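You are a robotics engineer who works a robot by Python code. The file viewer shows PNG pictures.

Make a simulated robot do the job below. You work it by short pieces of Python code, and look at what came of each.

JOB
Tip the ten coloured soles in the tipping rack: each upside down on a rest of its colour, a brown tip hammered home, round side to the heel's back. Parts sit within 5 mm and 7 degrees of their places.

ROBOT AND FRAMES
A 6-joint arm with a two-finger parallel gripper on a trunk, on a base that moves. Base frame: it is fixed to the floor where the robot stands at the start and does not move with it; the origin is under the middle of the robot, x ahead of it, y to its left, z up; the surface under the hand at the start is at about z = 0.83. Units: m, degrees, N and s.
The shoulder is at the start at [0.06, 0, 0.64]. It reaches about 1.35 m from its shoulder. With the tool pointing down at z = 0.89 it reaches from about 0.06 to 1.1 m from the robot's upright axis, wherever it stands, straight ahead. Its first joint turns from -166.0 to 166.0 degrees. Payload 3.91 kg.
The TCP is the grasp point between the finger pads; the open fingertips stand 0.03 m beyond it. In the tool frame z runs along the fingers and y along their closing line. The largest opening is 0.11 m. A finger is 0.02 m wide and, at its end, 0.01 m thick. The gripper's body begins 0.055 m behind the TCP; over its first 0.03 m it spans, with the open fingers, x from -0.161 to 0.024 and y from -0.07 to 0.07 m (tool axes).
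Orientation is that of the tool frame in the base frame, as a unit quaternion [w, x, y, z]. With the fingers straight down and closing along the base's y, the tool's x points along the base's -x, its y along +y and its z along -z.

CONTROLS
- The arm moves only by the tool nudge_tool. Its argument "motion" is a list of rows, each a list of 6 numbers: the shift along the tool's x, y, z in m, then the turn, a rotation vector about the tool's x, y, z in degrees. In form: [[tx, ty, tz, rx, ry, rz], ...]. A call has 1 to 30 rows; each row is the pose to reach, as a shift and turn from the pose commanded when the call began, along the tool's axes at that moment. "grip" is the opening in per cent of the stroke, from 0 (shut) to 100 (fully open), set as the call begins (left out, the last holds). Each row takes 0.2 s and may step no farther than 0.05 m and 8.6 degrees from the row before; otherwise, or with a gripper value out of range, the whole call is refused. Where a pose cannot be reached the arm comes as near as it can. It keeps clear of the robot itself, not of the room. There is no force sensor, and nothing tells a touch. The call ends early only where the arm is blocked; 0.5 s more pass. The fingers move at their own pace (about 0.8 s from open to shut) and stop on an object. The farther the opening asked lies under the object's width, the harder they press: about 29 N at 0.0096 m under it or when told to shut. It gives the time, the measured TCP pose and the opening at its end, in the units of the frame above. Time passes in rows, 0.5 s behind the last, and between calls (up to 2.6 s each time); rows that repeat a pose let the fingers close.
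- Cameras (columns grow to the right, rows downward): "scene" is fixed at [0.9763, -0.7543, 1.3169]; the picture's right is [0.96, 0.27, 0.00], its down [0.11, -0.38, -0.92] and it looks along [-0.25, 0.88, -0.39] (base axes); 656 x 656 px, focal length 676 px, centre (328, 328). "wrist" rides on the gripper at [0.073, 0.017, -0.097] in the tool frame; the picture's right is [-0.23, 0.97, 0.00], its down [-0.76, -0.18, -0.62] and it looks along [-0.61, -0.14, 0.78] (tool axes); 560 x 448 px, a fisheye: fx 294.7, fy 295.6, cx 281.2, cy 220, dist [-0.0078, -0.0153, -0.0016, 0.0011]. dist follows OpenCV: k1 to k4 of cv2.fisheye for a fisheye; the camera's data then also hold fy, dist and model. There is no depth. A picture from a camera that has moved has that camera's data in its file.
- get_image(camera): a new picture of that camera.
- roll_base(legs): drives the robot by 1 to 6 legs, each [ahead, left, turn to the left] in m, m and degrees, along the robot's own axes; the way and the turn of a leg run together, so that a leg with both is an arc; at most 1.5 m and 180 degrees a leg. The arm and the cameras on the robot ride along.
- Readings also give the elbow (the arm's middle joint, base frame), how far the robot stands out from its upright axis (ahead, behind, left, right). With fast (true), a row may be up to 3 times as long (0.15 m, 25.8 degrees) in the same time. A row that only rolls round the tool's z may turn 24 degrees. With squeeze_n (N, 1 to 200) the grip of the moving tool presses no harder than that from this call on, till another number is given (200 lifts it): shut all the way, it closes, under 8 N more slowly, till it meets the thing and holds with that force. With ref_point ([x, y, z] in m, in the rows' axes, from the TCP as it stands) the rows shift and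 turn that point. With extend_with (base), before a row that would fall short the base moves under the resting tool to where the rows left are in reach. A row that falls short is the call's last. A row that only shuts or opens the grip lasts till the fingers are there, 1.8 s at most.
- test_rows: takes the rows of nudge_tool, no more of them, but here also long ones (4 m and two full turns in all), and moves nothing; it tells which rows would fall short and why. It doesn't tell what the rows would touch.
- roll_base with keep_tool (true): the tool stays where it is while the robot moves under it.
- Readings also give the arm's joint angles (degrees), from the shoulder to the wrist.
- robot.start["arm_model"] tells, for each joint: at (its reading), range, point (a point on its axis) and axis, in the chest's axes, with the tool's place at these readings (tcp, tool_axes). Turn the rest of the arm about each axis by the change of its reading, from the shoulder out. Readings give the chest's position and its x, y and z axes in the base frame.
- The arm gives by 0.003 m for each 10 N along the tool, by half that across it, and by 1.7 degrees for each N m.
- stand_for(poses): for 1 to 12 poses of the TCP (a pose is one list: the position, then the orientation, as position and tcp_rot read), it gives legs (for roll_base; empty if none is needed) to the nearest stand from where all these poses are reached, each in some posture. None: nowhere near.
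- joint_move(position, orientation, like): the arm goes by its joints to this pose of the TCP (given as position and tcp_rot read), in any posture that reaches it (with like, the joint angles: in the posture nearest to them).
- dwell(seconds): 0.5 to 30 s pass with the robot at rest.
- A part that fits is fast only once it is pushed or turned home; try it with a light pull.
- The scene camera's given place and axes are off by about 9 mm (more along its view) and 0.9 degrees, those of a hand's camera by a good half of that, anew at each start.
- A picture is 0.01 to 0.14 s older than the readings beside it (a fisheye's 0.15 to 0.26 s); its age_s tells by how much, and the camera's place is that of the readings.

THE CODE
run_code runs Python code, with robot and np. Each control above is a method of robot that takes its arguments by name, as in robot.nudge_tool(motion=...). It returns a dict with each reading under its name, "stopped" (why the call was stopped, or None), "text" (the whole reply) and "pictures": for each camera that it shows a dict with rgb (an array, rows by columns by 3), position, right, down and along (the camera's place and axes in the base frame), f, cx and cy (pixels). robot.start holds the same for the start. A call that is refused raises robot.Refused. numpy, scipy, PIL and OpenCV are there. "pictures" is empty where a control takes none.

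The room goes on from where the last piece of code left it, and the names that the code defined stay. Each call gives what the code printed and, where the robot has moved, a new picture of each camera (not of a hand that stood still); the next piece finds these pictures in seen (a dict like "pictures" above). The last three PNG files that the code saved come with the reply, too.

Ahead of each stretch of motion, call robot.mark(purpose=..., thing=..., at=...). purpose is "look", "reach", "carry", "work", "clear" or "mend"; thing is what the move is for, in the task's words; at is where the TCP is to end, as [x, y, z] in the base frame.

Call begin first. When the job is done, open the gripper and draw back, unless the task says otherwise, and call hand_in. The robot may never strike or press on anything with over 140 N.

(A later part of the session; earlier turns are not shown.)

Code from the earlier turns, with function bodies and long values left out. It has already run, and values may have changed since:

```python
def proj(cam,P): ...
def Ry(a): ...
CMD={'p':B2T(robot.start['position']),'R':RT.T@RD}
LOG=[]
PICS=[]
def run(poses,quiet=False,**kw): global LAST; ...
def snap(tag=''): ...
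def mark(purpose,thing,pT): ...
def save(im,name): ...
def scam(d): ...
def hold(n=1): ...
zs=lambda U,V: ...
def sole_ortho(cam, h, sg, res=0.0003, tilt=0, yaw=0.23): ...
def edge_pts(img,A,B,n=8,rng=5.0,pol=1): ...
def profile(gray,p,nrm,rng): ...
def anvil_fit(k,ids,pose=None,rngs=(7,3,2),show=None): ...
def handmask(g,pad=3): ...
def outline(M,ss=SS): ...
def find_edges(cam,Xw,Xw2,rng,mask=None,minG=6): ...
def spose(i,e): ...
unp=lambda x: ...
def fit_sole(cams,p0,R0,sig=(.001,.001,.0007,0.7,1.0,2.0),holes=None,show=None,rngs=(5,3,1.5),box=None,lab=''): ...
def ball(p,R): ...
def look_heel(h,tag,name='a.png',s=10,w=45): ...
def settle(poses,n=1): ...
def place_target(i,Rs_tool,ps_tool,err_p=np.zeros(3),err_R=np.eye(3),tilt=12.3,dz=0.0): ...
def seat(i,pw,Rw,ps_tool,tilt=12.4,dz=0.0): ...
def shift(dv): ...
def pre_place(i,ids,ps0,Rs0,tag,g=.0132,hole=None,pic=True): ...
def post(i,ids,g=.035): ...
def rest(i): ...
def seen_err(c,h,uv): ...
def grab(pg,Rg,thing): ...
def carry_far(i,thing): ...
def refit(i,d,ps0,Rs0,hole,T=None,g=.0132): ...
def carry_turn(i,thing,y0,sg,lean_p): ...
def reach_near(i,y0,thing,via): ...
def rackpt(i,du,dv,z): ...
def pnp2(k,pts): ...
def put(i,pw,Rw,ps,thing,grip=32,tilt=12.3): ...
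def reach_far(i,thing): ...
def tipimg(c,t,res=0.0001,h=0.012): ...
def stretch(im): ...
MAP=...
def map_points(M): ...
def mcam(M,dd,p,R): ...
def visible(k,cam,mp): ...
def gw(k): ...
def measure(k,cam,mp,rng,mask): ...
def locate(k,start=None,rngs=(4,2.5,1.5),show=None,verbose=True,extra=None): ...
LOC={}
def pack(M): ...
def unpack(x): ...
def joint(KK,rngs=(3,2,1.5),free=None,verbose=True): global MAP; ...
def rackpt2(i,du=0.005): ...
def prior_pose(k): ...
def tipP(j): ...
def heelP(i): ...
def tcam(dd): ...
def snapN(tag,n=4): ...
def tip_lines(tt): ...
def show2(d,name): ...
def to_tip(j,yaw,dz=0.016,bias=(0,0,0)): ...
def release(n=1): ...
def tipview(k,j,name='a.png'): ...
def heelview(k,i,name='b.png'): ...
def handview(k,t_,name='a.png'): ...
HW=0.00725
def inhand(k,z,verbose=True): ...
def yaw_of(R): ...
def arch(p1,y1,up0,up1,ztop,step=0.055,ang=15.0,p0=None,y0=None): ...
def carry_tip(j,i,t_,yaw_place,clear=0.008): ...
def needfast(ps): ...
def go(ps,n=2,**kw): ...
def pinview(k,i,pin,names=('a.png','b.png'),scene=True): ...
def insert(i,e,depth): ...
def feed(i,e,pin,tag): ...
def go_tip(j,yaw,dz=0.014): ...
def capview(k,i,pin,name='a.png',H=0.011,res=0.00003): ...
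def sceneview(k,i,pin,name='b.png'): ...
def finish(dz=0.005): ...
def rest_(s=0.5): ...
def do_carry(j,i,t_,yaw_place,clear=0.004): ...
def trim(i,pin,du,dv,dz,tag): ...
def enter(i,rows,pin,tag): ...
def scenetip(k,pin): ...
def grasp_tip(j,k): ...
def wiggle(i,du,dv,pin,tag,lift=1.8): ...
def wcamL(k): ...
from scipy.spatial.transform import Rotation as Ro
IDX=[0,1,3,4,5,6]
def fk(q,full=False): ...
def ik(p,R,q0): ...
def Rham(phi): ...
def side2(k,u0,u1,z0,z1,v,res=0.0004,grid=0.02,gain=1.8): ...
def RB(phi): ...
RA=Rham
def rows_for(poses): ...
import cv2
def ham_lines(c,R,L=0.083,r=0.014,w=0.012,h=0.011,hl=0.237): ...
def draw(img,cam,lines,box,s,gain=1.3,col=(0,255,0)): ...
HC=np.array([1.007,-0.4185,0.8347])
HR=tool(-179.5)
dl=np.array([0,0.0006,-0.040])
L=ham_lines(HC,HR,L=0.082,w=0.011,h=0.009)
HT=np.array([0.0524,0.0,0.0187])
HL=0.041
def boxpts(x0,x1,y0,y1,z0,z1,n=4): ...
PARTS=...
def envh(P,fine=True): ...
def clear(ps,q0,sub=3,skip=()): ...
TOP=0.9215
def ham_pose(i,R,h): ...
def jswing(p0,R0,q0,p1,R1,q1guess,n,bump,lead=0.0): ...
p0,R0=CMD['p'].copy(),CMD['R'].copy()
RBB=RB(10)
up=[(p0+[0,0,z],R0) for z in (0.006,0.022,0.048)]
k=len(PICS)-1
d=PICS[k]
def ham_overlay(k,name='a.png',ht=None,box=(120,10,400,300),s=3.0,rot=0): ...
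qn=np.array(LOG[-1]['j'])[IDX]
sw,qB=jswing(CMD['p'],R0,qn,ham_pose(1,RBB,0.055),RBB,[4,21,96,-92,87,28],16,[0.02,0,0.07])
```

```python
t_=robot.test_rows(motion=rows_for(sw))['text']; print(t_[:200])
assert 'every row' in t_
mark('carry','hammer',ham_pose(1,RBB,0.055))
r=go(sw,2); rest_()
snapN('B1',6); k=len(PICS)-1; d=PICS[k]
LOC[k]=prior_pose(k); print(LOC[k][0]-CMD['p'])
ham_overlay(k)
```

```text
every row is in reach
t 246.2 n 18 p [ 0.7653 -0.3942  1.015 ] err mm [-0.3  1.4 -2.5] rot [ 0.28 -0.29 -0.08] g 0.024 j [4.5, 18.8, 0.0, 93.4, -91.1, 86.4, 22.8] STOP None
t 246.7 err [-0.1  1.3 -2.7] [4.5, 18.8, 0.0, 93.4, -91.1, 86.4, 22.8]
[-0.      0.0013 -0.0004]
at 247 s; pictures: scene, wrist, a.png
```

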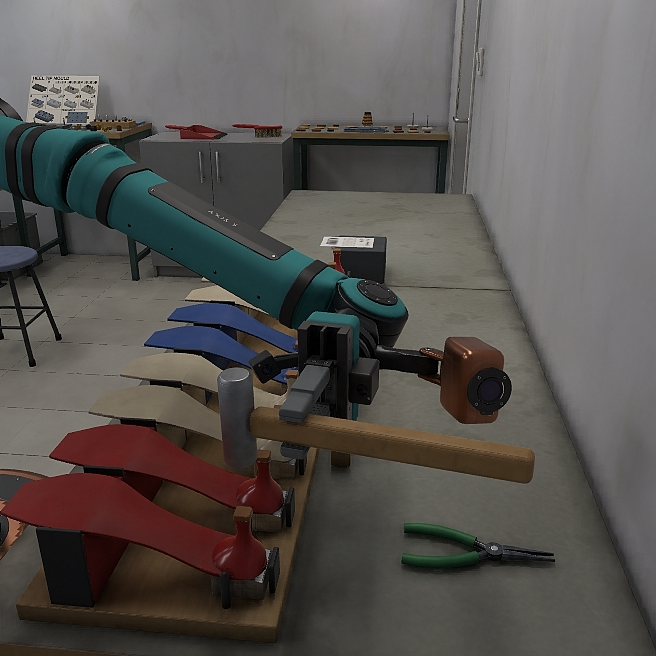

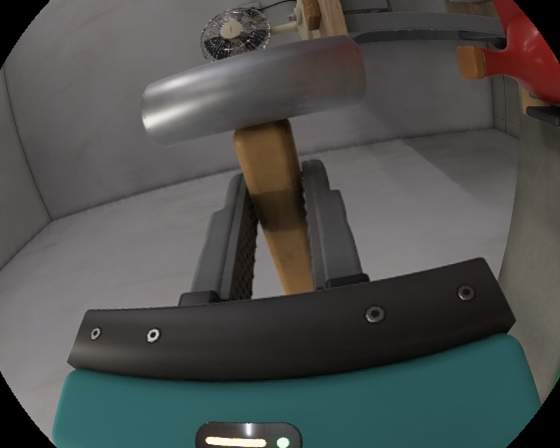

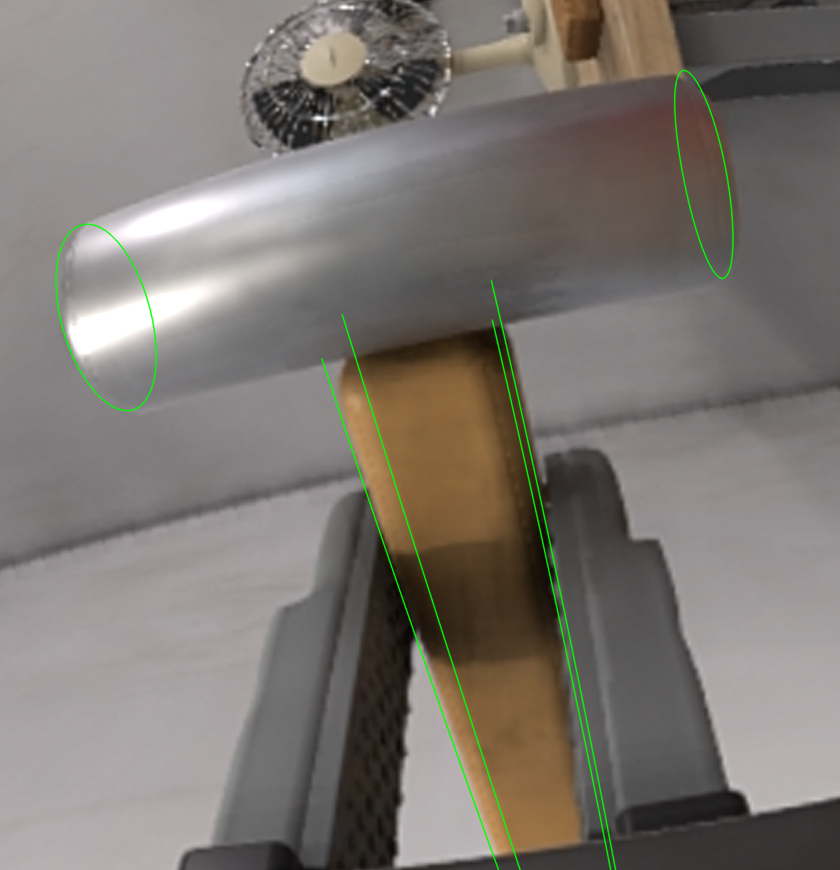

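```python
def tip_box(i,z0=0.9165,z1=0.9215,c=None):
    c=heelP(i) if c is None else c; out=[]
    for z in (z0,z1):
        out.append(np.array([[c[0]+a*HW,c[1]+b*HW,z] for a,b in ((1,1),(1,-1),(-1,-1),(-1,1),(1,1))]))
    return out
def sideview(k,i,sgn,pose=None,res=0.00005,gain=1.5,dz=0.0,du=0.0,marks=True):
    """wrist picture rectified on the tip's near face (sgn=+1: the +v face)"""
    d=PICS[k]; pt,Rt=LOC[k] if pose is None else pose; wc=mcam(MAP,d,pt,Rt); h=heelP(i)
    us=h[0]+du+np.arange(-0.014,0.014,res); zs=h[2]+dz+np.arange(0.018,-0.010,-res)
    U,Z=np.meshgrid(us,zs); q=proj(wc,np.c_[U.ravel(),np.full(U.size,h[1]+sgn*HW),Z.ravel()])
    im=cv2.remap(d['w']['rgb'].astype(np.float32),q[:,0].reshape(U.shape).astype(np.float32),q[:,1].reshape(U.shape).astype(np.float32),cv2.INTER_CUBIC)
    im=np.ascontiguousarray(np.clip(im*gain,0,255).astype(np.uint8))
    if marks:
        for t in range(-9,18):
            y=int((0.018-t*1e-3)/res); cv2.line(im,(0,y),(16 if t%5==0 else 8,y),(255,255,0),1)
            if t%5==0: cv2.putText(im,str(t),(18,y+4),0,0.45,(255,255,0),1)
        for t in range(-13,14):
            x=int((0.014+t*1e-3)/res); cv2.line(im,(x,0),(x,16 if t%5==0 else 8),(255,255,0),1)
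    return im
pt,Rt=LOC[k]
save(sideview(k,1,1),'a.png')
L=ham_lines(pt+Rt@HT,Rt,L=0.082,w=0.011,h=0.009)+tip_box(1)
save(draw(d['s']['rgb'],scam(d),L,(190,355,330,545),5),'b.png')
save(draw(d['w']['rgb'],wcamL(k),tip_box(1),(440,30,520,100),11),'c.png')
```

```text
at 247 s; pictures: a.png, b.png, c.png
```

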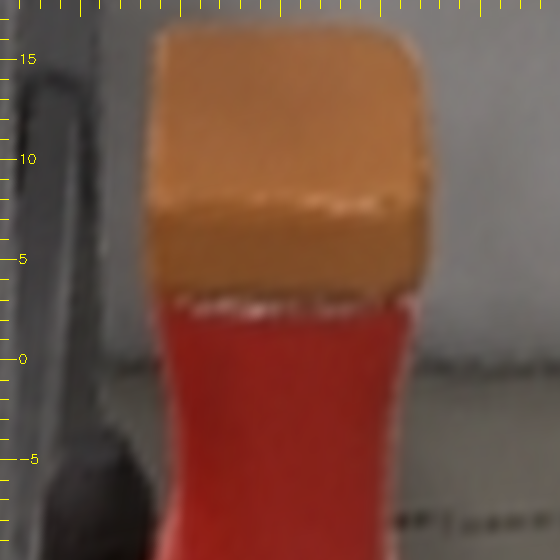

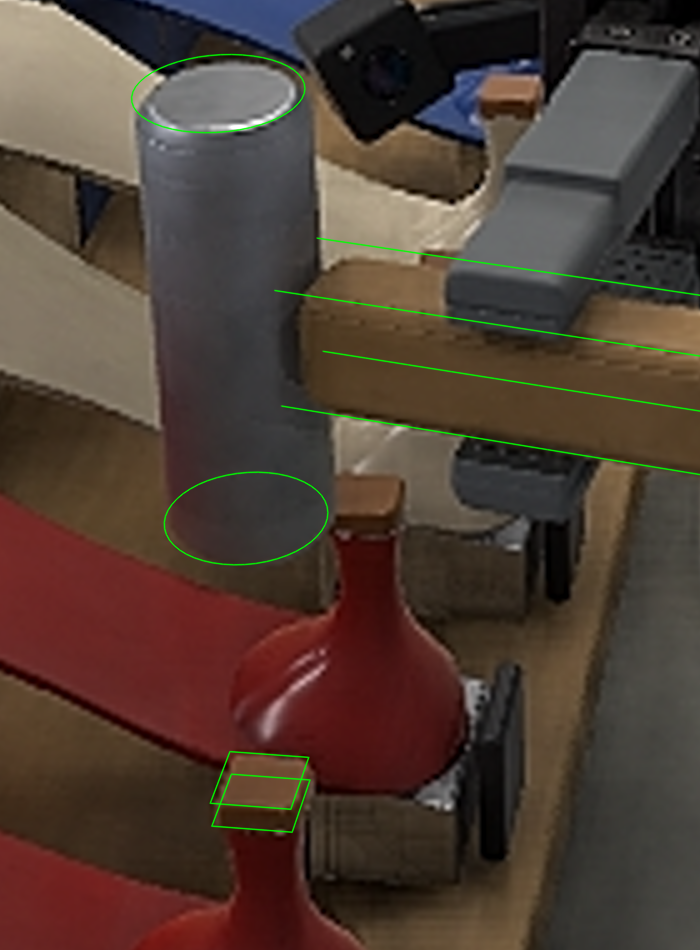

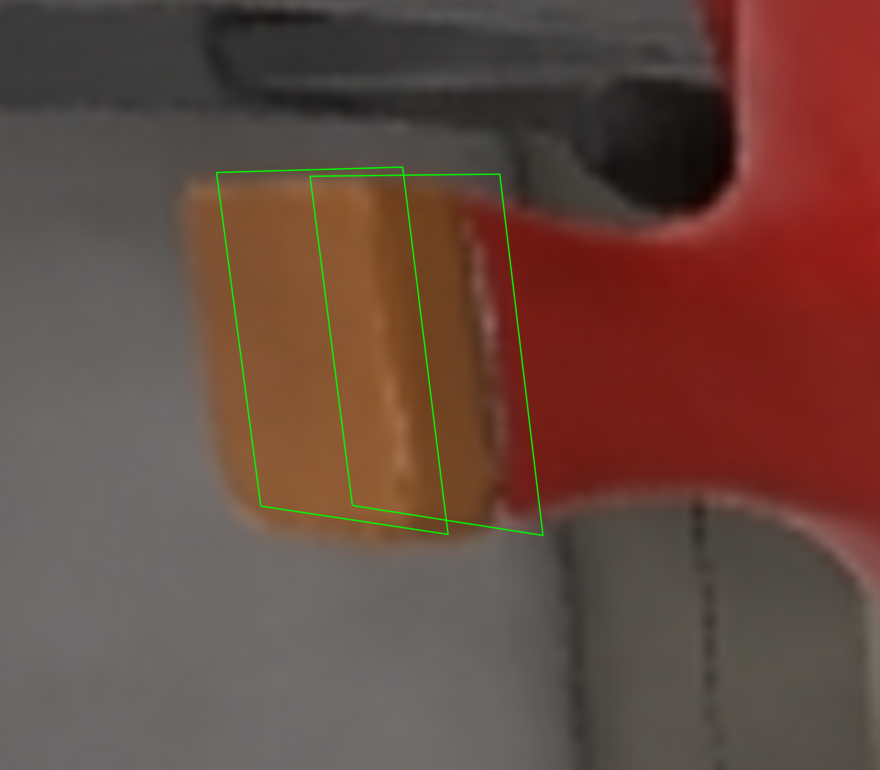

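```python
def blow_rows(i,R,h0,over,n=1,hold_=1,off=np.zeros(3)):
    P=lambda h:(ham_pose(i,R,h)+off,R)
    ps=[]
    for b in range(n):
        ps+=[P(-over)]*(1+hold_)+[P(h0)]*2
    return ps
ps=blow_rows(1,RBB,0.055,0.007)
Q=clear(ps,np.array(LOG[-1]['j'])[IDX],skip=('head',))
mark('work','brown tip',ham_pose(1,RBB,0))
KB0=len(PICS)-1
r=run(ps,fast=True); print(r['stopped']); snap('blow1_end'); rest_()
snapN('B1b',6); k=len(PICS)-1; d=PICS[k]
LOC[k]=prior_pose(k)
save(np.hstack([sideview(KB0,1,1),sideview(k,1,1)]),'a.png')
ham_overlay(k,'b.png')
```

```text
{'handle': (21, 129), 'fingers': (105, 291), 'palm': (19, 249), 'cam': (15, 343), 'box': (76, 122), 'wrist': (21, 216), 'forearm': (54, 273)}
q min [  4.  19.  93. -92.  87.  22.] max [  4.  21.  97. -92.  87.  28.] max step [0.1 2.6 3.8 0.8 0.3 5.9]
t 248.1 n 4 p [ 0.7705 -0.3935  1.0163] err mm [ 4.9  2.1 -1.2] rot [ 0.27 -0.37 -0.16] g 0.024 j [4.3, 19.3, 0.0, 92.8, -91.1, 86.7, 22.6] STOP None
None
t 248.6 err [ 5.   1.8 -1.2] [4.3, 19.3, 0.0, 92.8, -91.1, 86.7, 22.6]
at 249 s; pictures: scene, wrist, a.png, b.png
```

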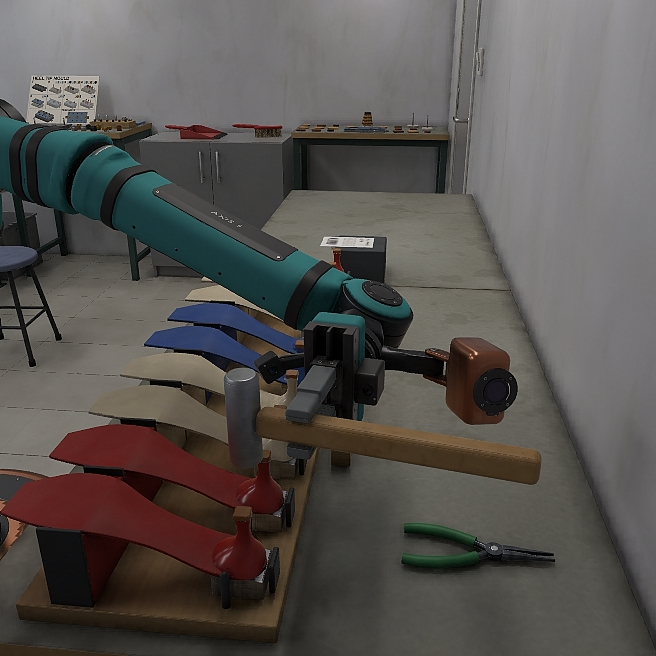

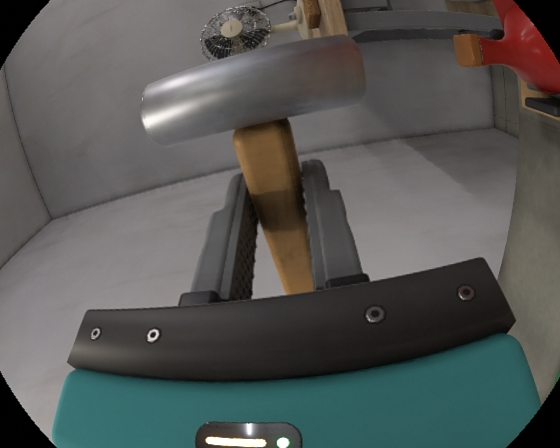

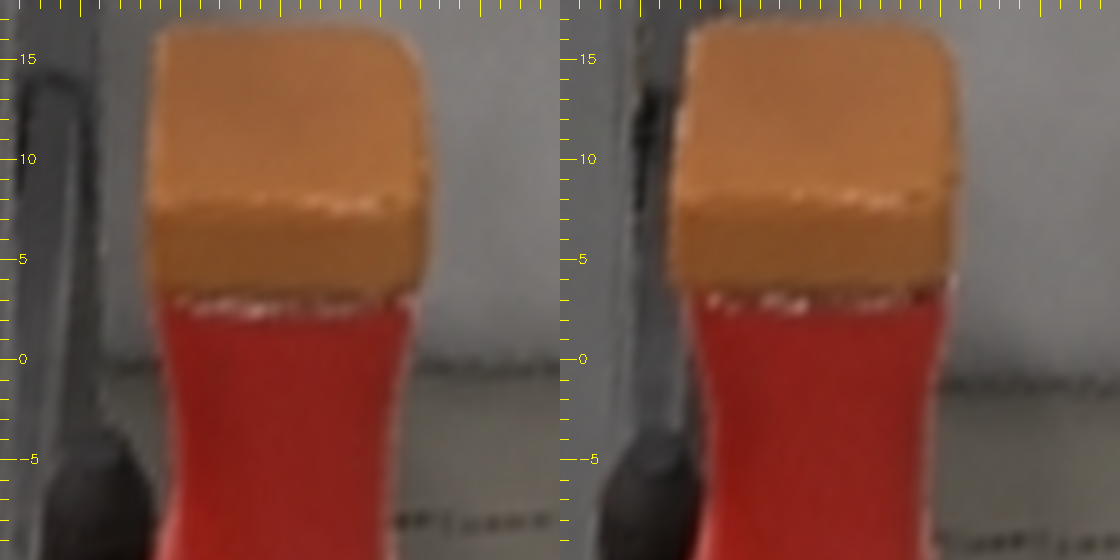

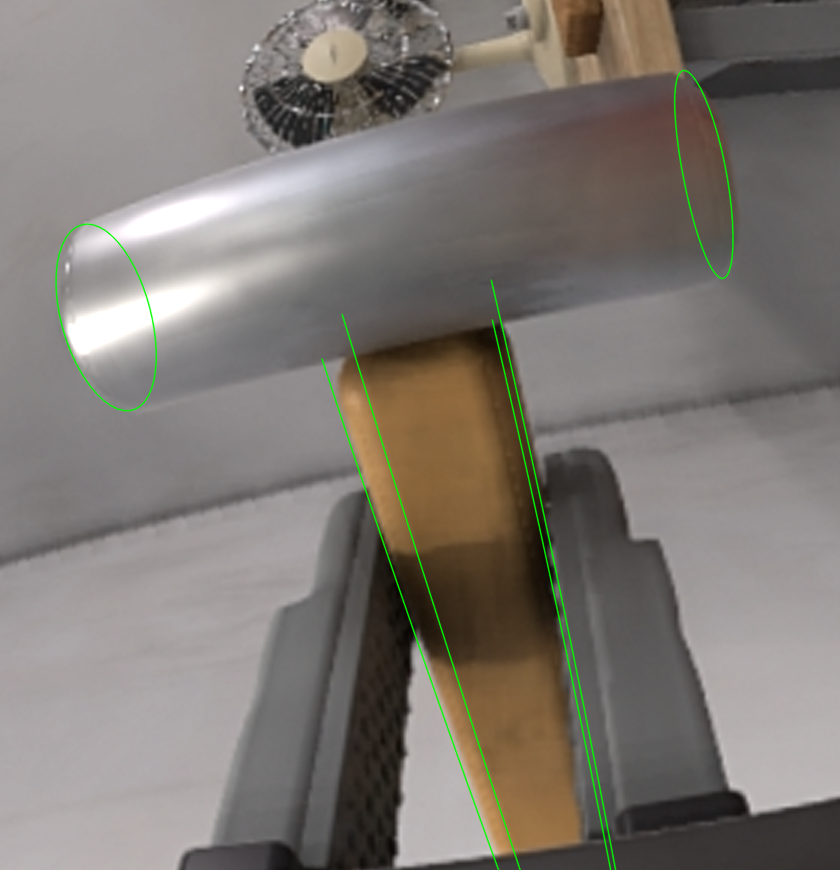

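```python
def scene_diff(k0,k1,box,s=12,name='a.png'):
    a=PICS[k0]['s']['rgb'].astype(float); b=PICS[k1]['s']['rgb'].astype(float)
    x0,y0,x1,y1=box
    g=a[y0:y1,x0:x1].mean()/b[y0:y1,x0:x1].mean()
    A=a[y0:y1,x0:x1]; B=b[y0:y1,x0:x1]*g
    im=np.hstack([np.clip(A*1.6,0,255),np.clip(B*1.6,0,255),np.clip(128+(B-A)*4,0,255)]).astype(np.uint8)
    save(cv2.resize(im,None,fx=s,fy=s,interpolation=cv2.INTER_NEAREST),name)
scene_diff(KB0,k,(222,498,262,548))
for kk in (KB0,k):
    g=PICS[kk]['s']['rgb'].astype(float)
    print(np.round(g[503:524,237:245,1].mean(1)).astype(int))
e=PICS[k-1]
save(np.hstack([e['w']['rgb'],d['w']['rgb']]),'b.png')
print(e['w']['age_s'],e['s']['age_s'])
```

```text
[27 23 19 59 60 59 57 56 56 56 57 56 60 44 23 24 26 25 16 10  9]
[29 26 22 60 58 58 56 56 56 55 56 56 61 39 24 24 26 26 12 10  8]
0.216 0.062
at 249 s; pictures: a.png, b.png
```

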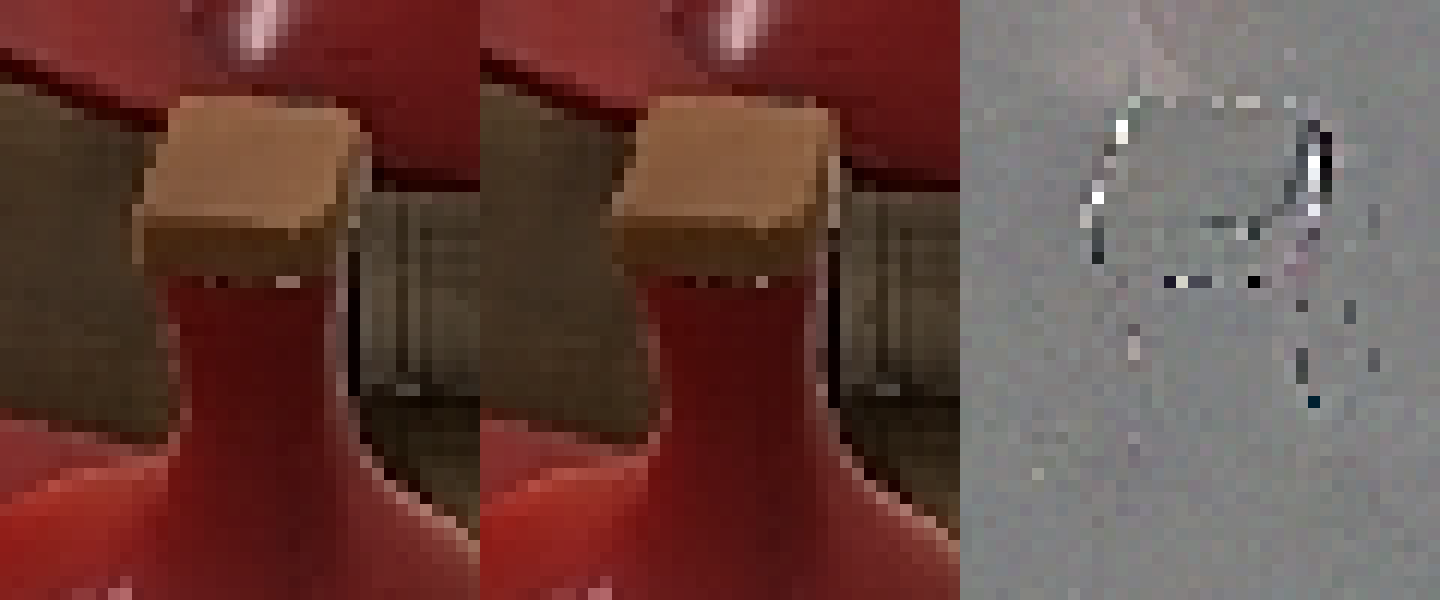

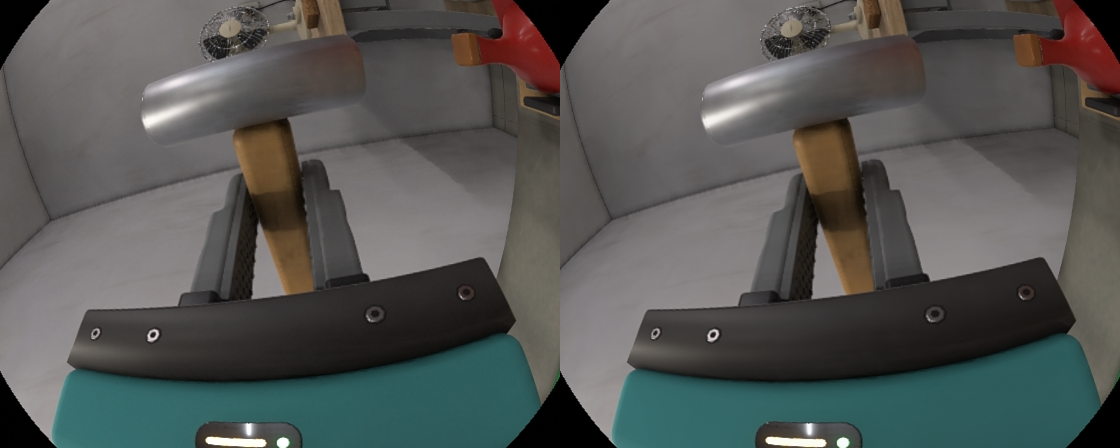

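```python
KB1=len(PICS)-1
P=lambda h:(ham_pose(1,RBB,h),RBB)
ps=[P(0.075),P(0.085),P(0.085),P(-0.013),P(-0.013),P(0.03),P(0.055),P(0.055)]
mark('work','brown tip',ham_pose(1,RBB,0))
r=run(ps,fast=True); print(r['stopped']); rest_()
snapN('B1c',6); k=len(PICS)-1; d=PICS[k]
LOC[k]=prior_pose(k)
save(np.hstack([sideview(KB0,1,1),sideview(KB1,1,1),sideview(k,1,1)]),'a.png')
scene_diff(KB1,k,(222,498,262,548),name='b.png')
ham_overlay(k,'c.png')
for kk in (KB0,KB1,k):
    g=PICS[kk]['s']['rgb'].astype(float)
    print(np.round(g[503:524,237:245,1].mean(1)).astype(int))
```

```text
t 250.4 n 8 p [ 0.7674 -0.3903  1.0146] err mm [ 1.8  5.3 -2.9] rot [-0.03 -0.16 -0.16] g 0.024 j [4.2, 19.1, 0.0, 93.3, -91.3, 86.9, 22.8] STOP None
None
t 250.9 err [ 1.9  5.3 -2.6] [4.2, 19.1, 0.0, 93.3, -91.4, 86.9, 22.8]
[27 23 19 59 60 59 57 56 56 56 57 56 60 44 23 24 26 25 16 10  9]
[29 26 22 60 58 58 56 56 56 55 56 56 61 39 24 24 26 26 12 10  8]
[28 25 22 52 57 56 55 54 54 54 55 54 58 47 24 24 25 23 26  9  8]
at 251 s; pictures: scene, wrist, a.png, b.png, c.png
```

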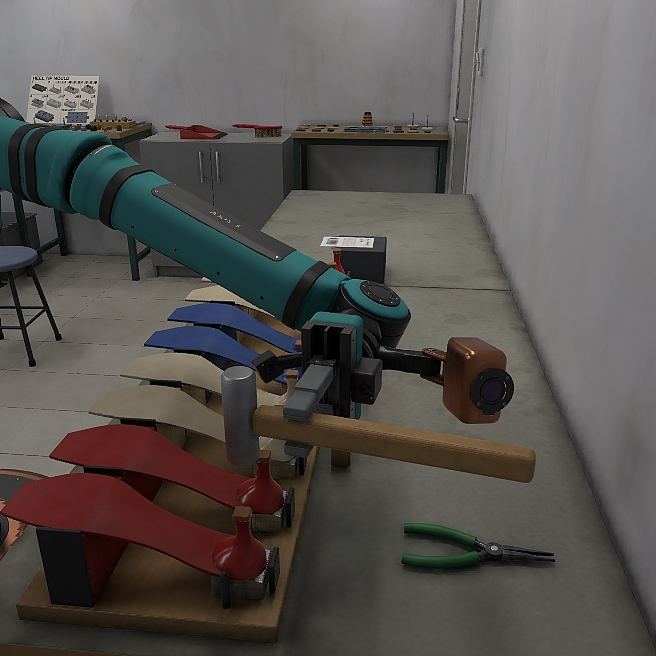

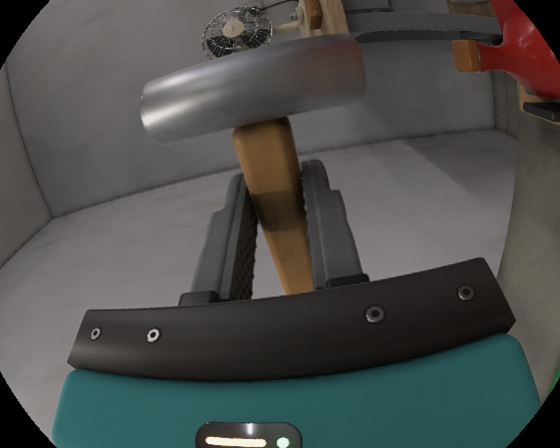

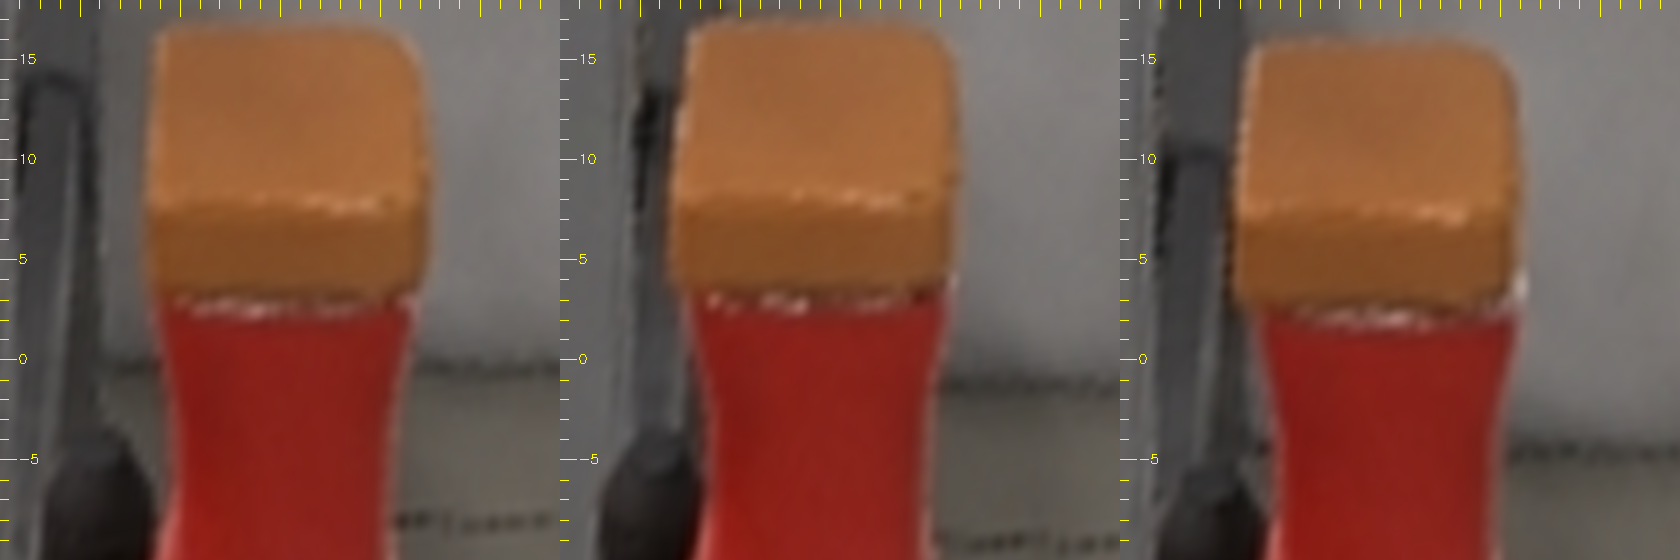

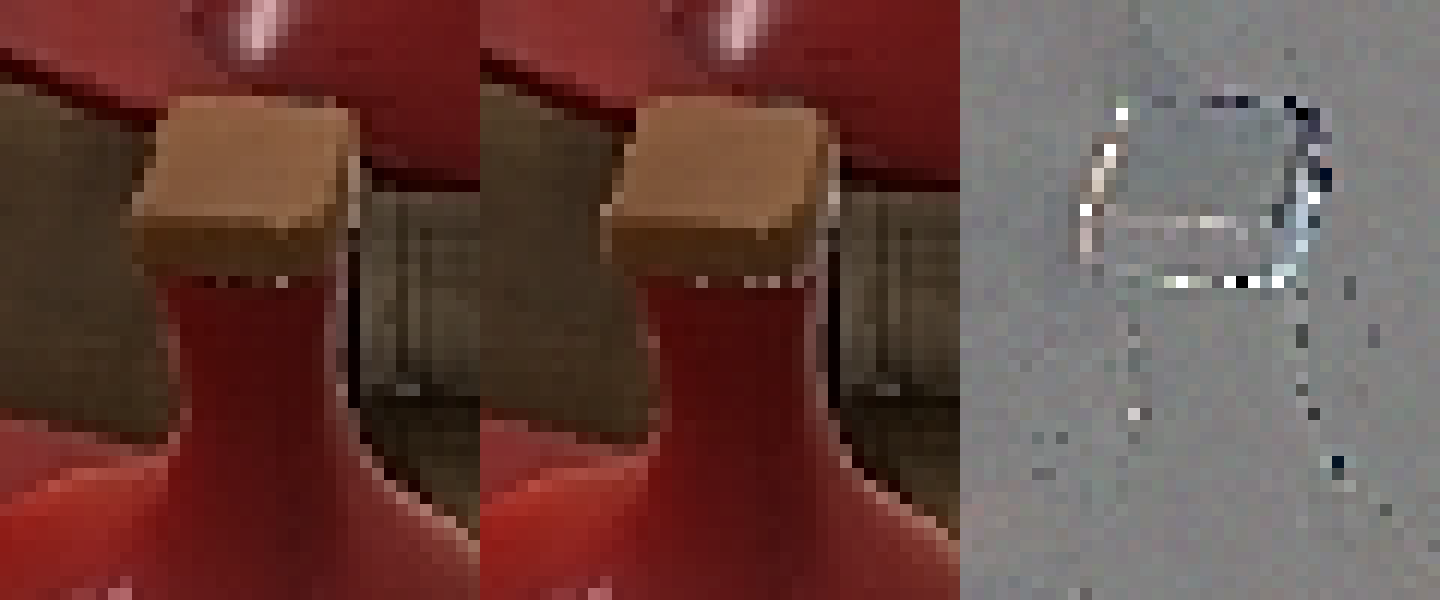

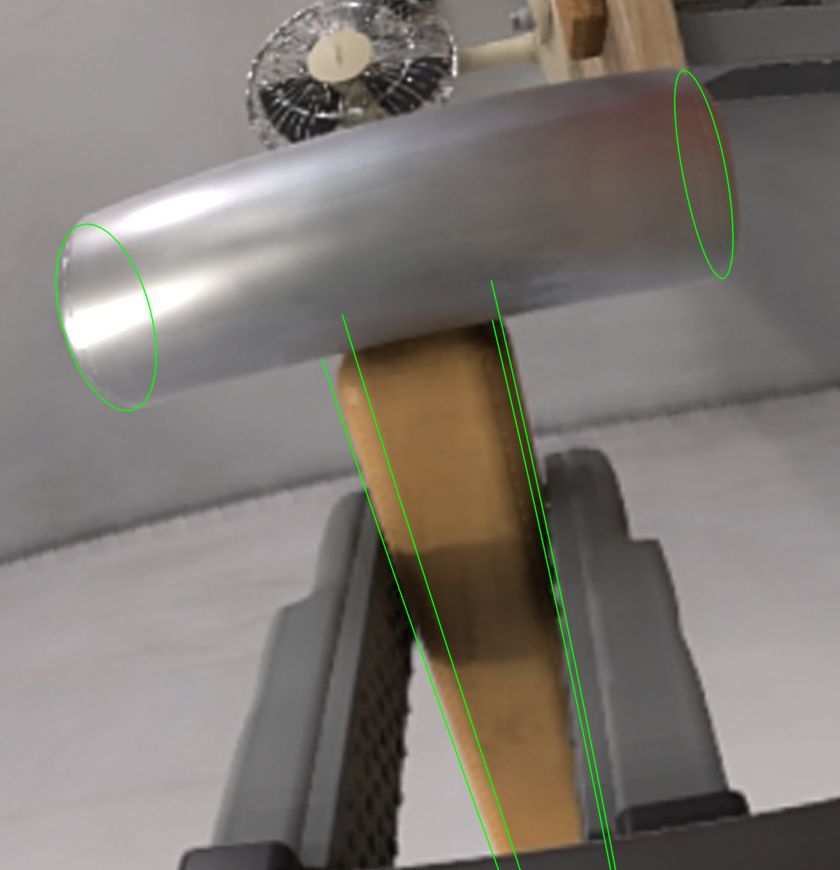

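```python
def simrows(hs,w,z,interp=True,dt=0.001):
    T=np.arange(len(hs))*0.2; t=np.arange(0,T[-1]+0.6,dt)
    aim=np.interp(t,T,hs) if interp else np.interp(np.ceil(t/0.1+1e-9)*0.1,T,hs)
    y=hs[0]; v=0; Y=[];V=[]
    for a in aim:
        v+=dt*(w*w*(a-y)-2*z*w*v); y+=dt*v; Y.append(y); V.append(v)
    Y=np.array(Y);V=np.array(V); i=np.argmax(Y<0)
    return (round(-V[i]/1000,2) if Y.min()<0 else 0, round(-Y.min()))
models=[(14,0.7),(20,1.0),(20,0.7),(30,1.0),(40,0.7),(10,0.7)]
for nm,hs in {'blow1':[53,-9.5,-9.5,53,53],'blow2':[83,-15.5,-15.5,28,53],'L150':[132,-18,-18,60,60],'V150_25':[125,-25,60,60],'V150_35':[115,-35,60,60],'V150_45':[105,-45,80,80],'mid':[125,-25,0,60,60],'mid2':[120,-30,15,60,60],'two':[230,120,-28,10,60]}.items():
    print(nm,[simrows(hs,*m) for m in models])
```

```text
blow1 [(np.float64(0.19), 11), (np.float64(0.14), 8), (np.float64(0.24), 11), (np.float64(0.2), 9), (np.float64(0.31), 10), (np.float64(0.15), 9)]
blow2 [(np.float64(0.31), 18), (np.float64(0.22), 14), (np.float64(0.38), 18), (np.float64(0.32), 15), (np.float64(0.49), 17), (np.float64(0.24), 16)]
L150 [(np.float64(0.41), 22), (np.float64(0.27), 15), (np.float64(0.51), 22), (np.float64(0.39), 18), (np.float64(0.68), 20), (np.float64(0.31), 18)]
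V150_25 [(np.float64(0.12), 1), (0, -6), (np.float64(0.45), 10), (np.float64(0.29), 4), (np.float64(0.75), 18), (0, -11)]
V150_35 [(np.float64(0.38), 9), (np.float64(0.19), 2), (np.float64(0.63), 19), (np.float64(0.57), 13), (np.float64(0.75), 27), (0, -3)]
V150_45 [(np.float64(0.5), 15), (np.float64(0.4), 9), (np.float64(0.74), 25), (np.float64(0.71), 20), (np.float64(0.75), 36), (np.float64(0.07), 0)]
mid [(np.float64(0.41), 17), (np.float64(0.25), 8), (np.float64(0.56), 20), (np.float64(0.45), 14), (np.float64(0.75), 23), (np.float64(0.26), 11)]
mid2 [(np.float64(0.42), 15), (np.float64(0.27), 7), (np.float64(0.61), 21), (np.float64(0.52), 14), (np.float64(0.75), 25), (np.float64(0.22), 7)]
two [(np.float64(0.44), 17), (np.float64(0.25), 7), (np.float64(0.58), 20), (np.float64(0.49), 14), (np.float64(0.74), 24), (np.float64(0.29), 12)]
at 251 s; pictures: none, as the robot has not moved
```

```python
KB2=len(PICS)-1
ps=[P(0.095),P(0.124),P(0.124),P(-0.023),P(0.002),P(0.04),P(0.055),P(0.055)]
mark('work','brown tip',ham_pose(1,RBB,0))
r=run(ps,fast=True); print(r['stopped']); rest_()
snapN('B1d',6); k=len(PICS)-1; d=PICS[k]
LOC[k]=prior_pose(k)
save(np.hstack([sideview(KB0,1,1),sideview(KB2,1,1),sideview(k,1,1)]),'a.png')
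scene_diff(KB2,k,(222,498,262,548),name='b.png')
ham_overlay(k,'c.png')
for kk in (KB0,KB1,KB2,k):
    g=PICS[kk]['s']['rgb'].astype(float)
    print(np.round(g[503:524,237:245,1].mean(1)).astype(int))
```

```text
t 252.7 n 8 p [ 0.7625 -0.3949  1.0171] err mm [-3.1  0.6 -0.4] rot [-0.01 -0.08 -0.08] g 0.024 j [4.6, 18.7, 0.0, 93.7, -91.4, 86.6, 22.8] STOP None
None
t 253.2 err [-3.4  0.9 -0.1] [4.6, 18.6, 0.0, 93.8, -91.5, 86.6, 22.9]
[27 23 19 59 60 59 57 56 56 56 57 56 60 44 23 24 26 25 16 10  9]
[29 26 22 60 58 58 56 56 56 55 56 56 61 39 24 24 26 26 12 10  8]
[28 25 22 52 57 56 55 54 54 54 55 54 58 47 24 24 25 23 26  9  8]
[28 23 19 57 60 59 57 57 57 57 58 58 62 46 22 24 25 23 25  9  8]
at 253 s; pictures: scene, wrist, a.png, b.png, c.png
```

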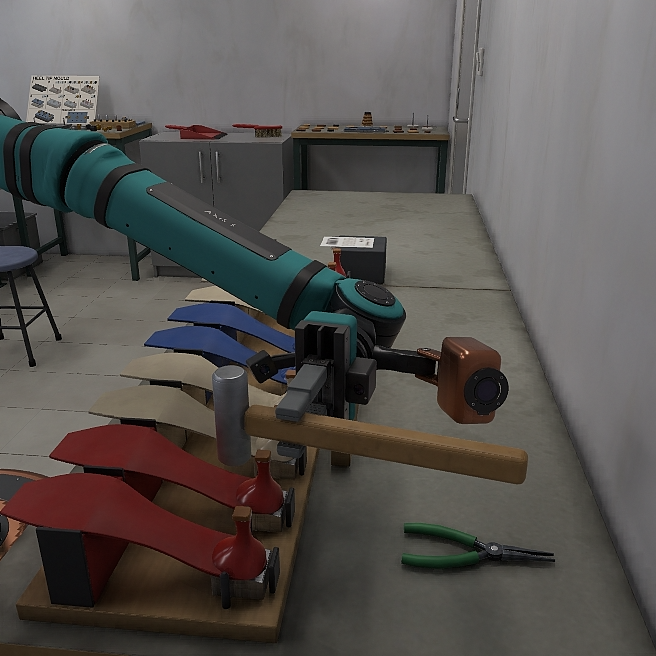

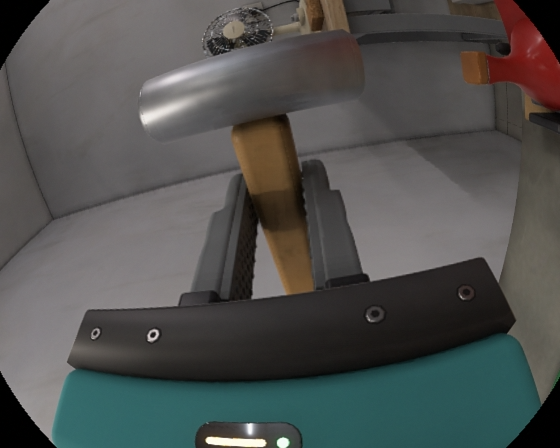

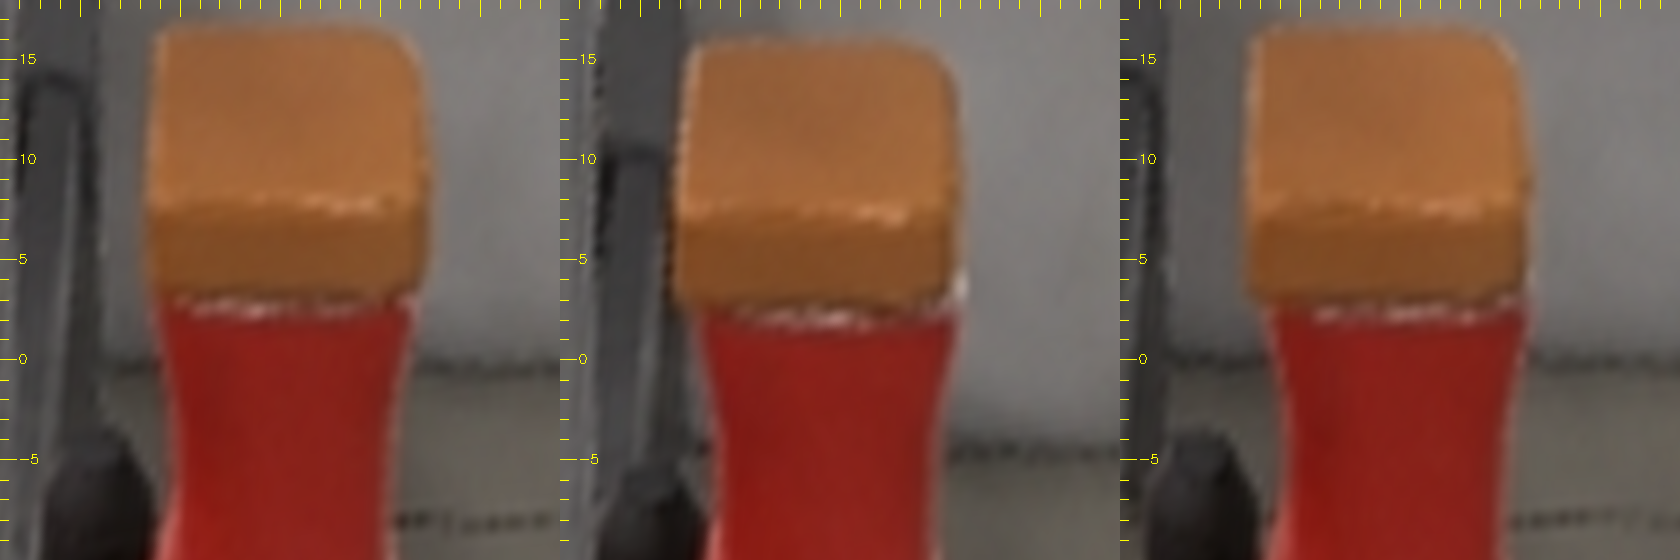

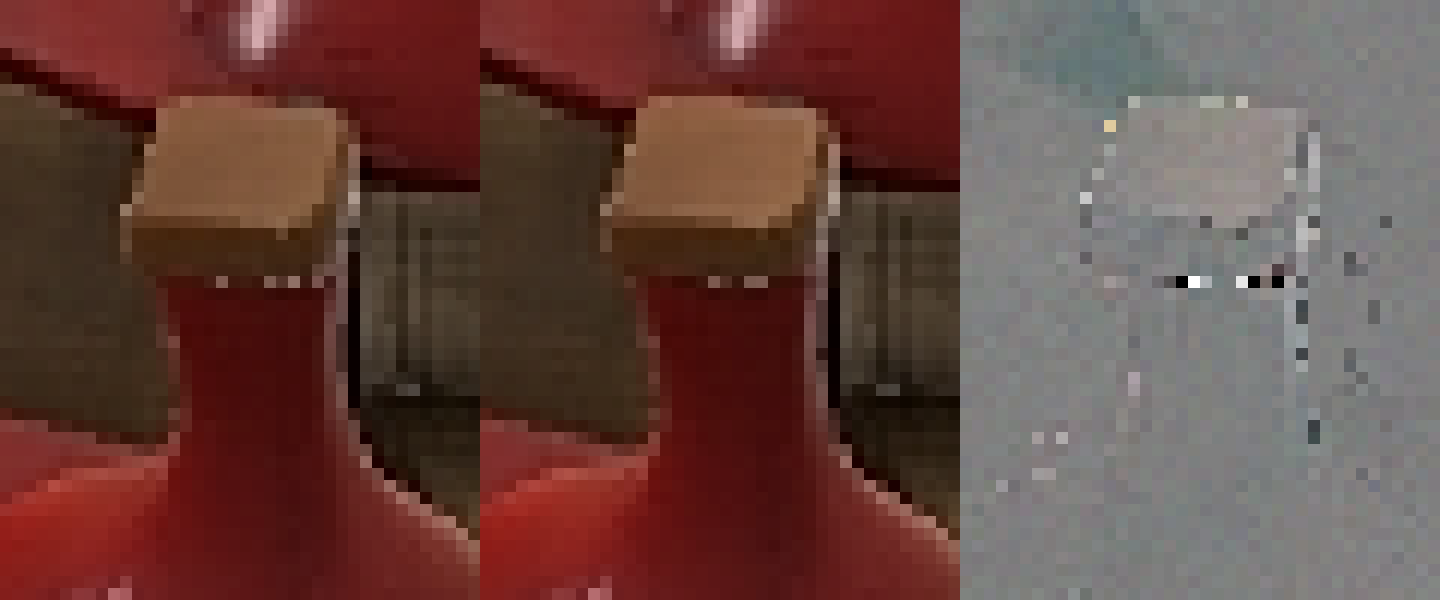

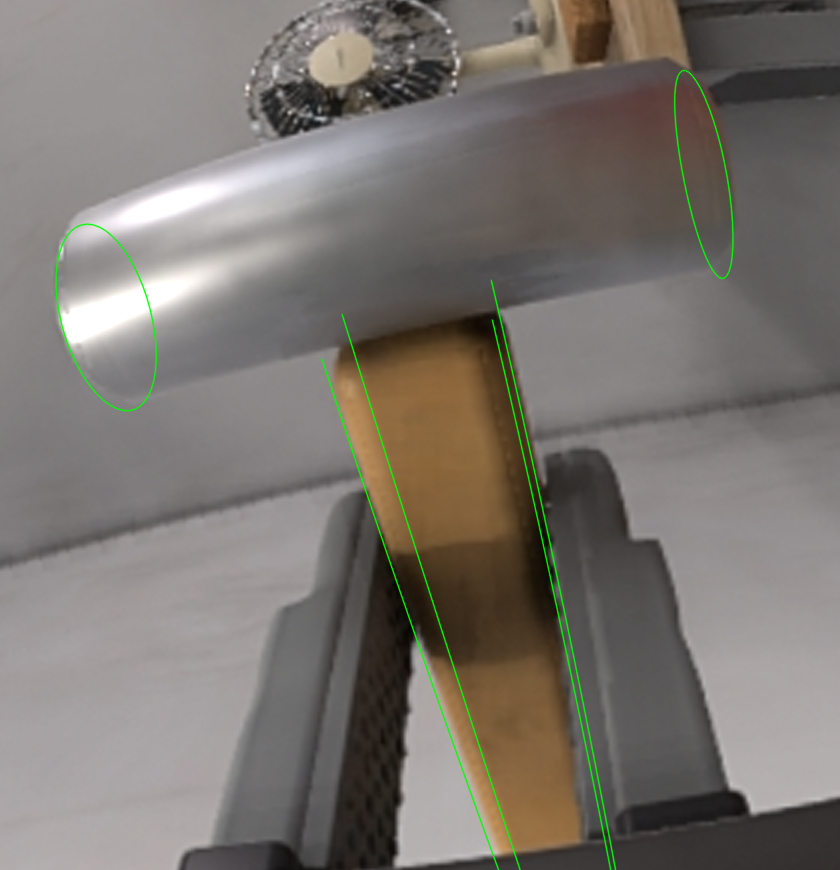

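```python
KB3=len(PICS)-1
HT=np.array([0.0540,0.0,0.0187])
P=lambda h,du=0,dv=0:(ham_pose(1,RBB,h)+[du,dv,0],RBB)
mark('look','brown tip',ham_pose(1,RBB,0.006))
r=run([P(0.04),P(0.02),P(0.009),P(0.006),P(0.006)]); rest_()
snapN('B1e',8); k=len(PICS)-1; d=PICS[k]
LOC[k]=prior_pose(k)
save(sideview(k,1,1,res=0.00004),'a.png')
save(draw(d['w']['rgb'],wcamL(k),[],(335,20,455,125),8),'b.png')
save(draw(d['s']['rgb'],scam(d),[],(205,480,285,560),10,gain=1.6),'c.png')
```

```text
t 254.4 n 5 p [ 0.7666 -0.3957  0.9673] err mm [-0.6  0.1 -1.2] rot [-0.01 -0.08 -0.08] g 0.024 j [4.6, 20.6, 0.0, 96.3, -91.7, 86.7, 27.2] STOP None
t 254.9 err [-0.1  0.5 -1.1] [4.5, 20.7, 0.0, 96.2, -91.7, 86.7, 27.2]
at 255 s; pictures: scene, wrist, a.png, b.png, c.png
```

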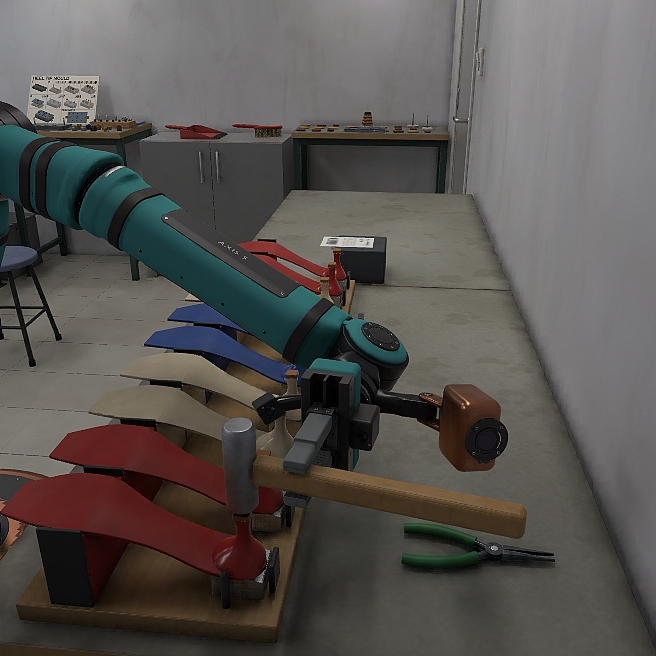

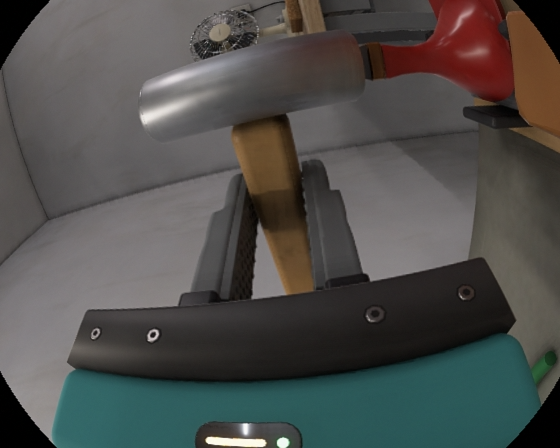

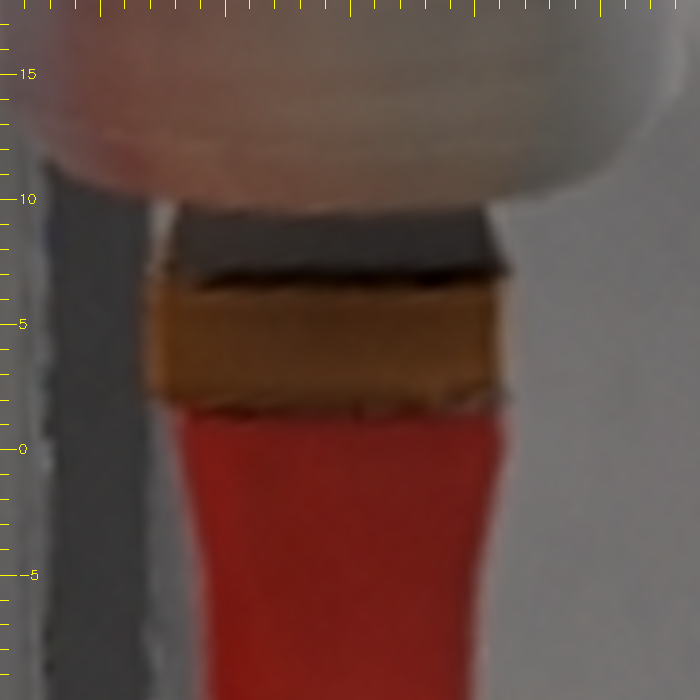

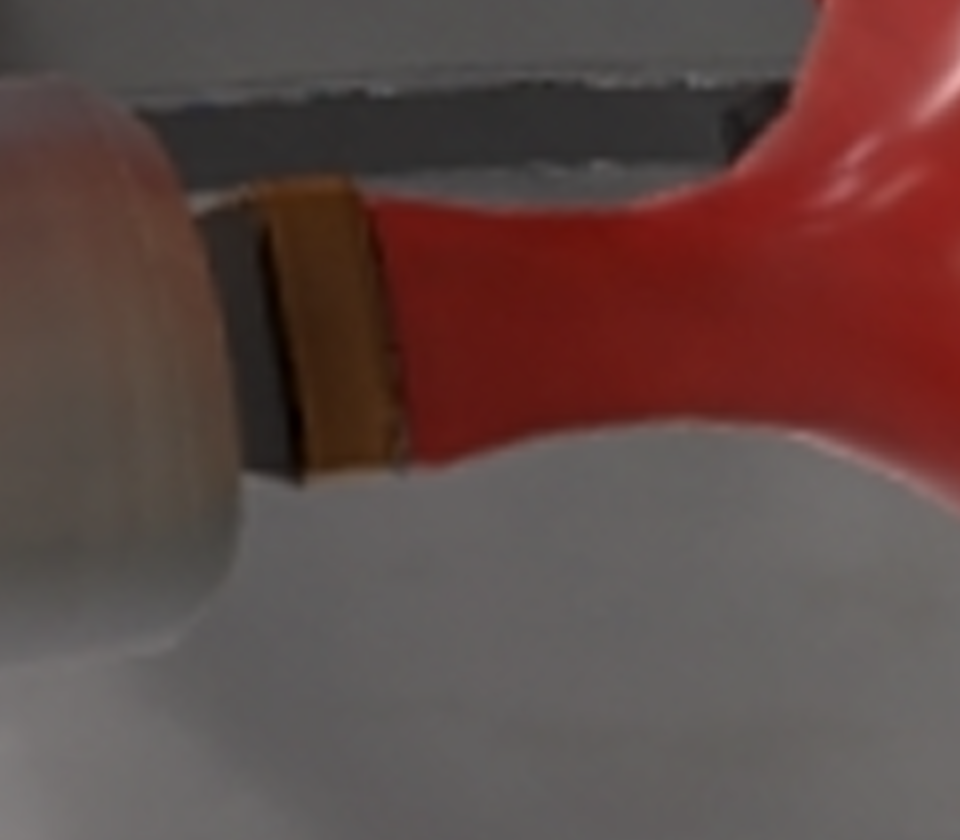

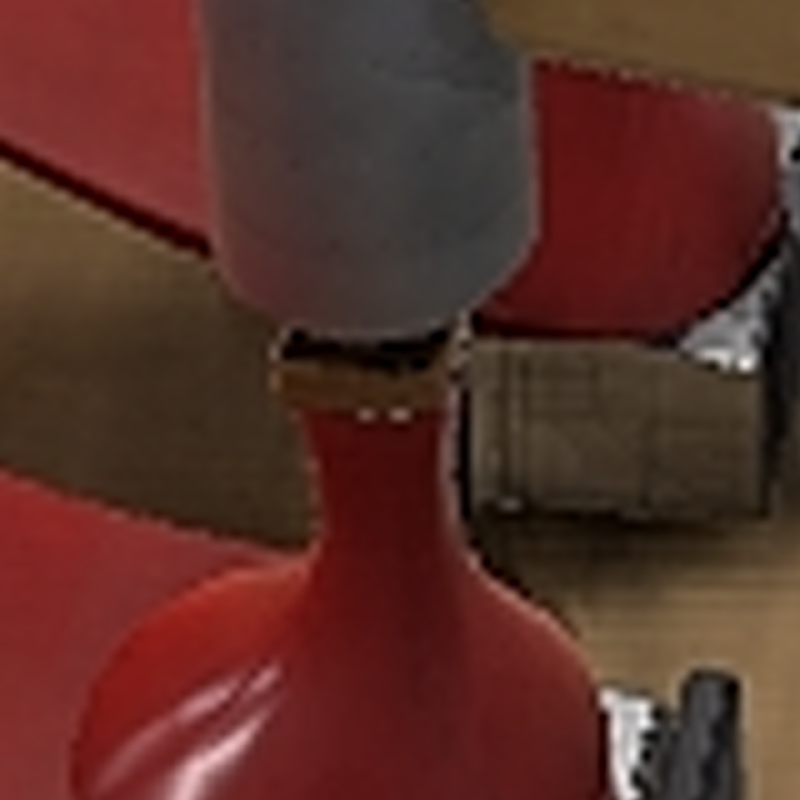

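```python
KB4=len(PICS)-1
mark('look','brown tip',ham_pose(1,RBB,0.0))
r=run([P(0.002),P(-0.001),P(-0.001,0.0015),P(-0.001,0.003),P(-0.001,0.003),P(0.006,0.003),P(0.006,0.002)]); rest_()
snapN('B1f',8); k=len(PICS)-1; d=PICS[k]
LOC[k]=prior_pose(k)
save(np.hstack([sideview(KB4,1,1,res=0.00004),sideview(k,1,1,res=0.00004)]),'a.png')
scene_diff(KB4,k,(222,498,262,548),name='b.png')
```

```text
t 256.7 n 7 p [ 0.7685 -0.3937  0.9666] err mm [-0.7  2.2 -1.9] rot [-0.01 -0.08 -0.08] g 0.024 j [4.4, 20.8, 0.0, 96.1, -91.7, 86.8, 27.2] STOP None
t 257.2 err [-0.8  2.  -2. ] [4.4, 20.8, 0.0, 96.0, -91.7, 86.8, 27.2]
at 257 s; pictures: scene, wrist, a.png, b.png
```

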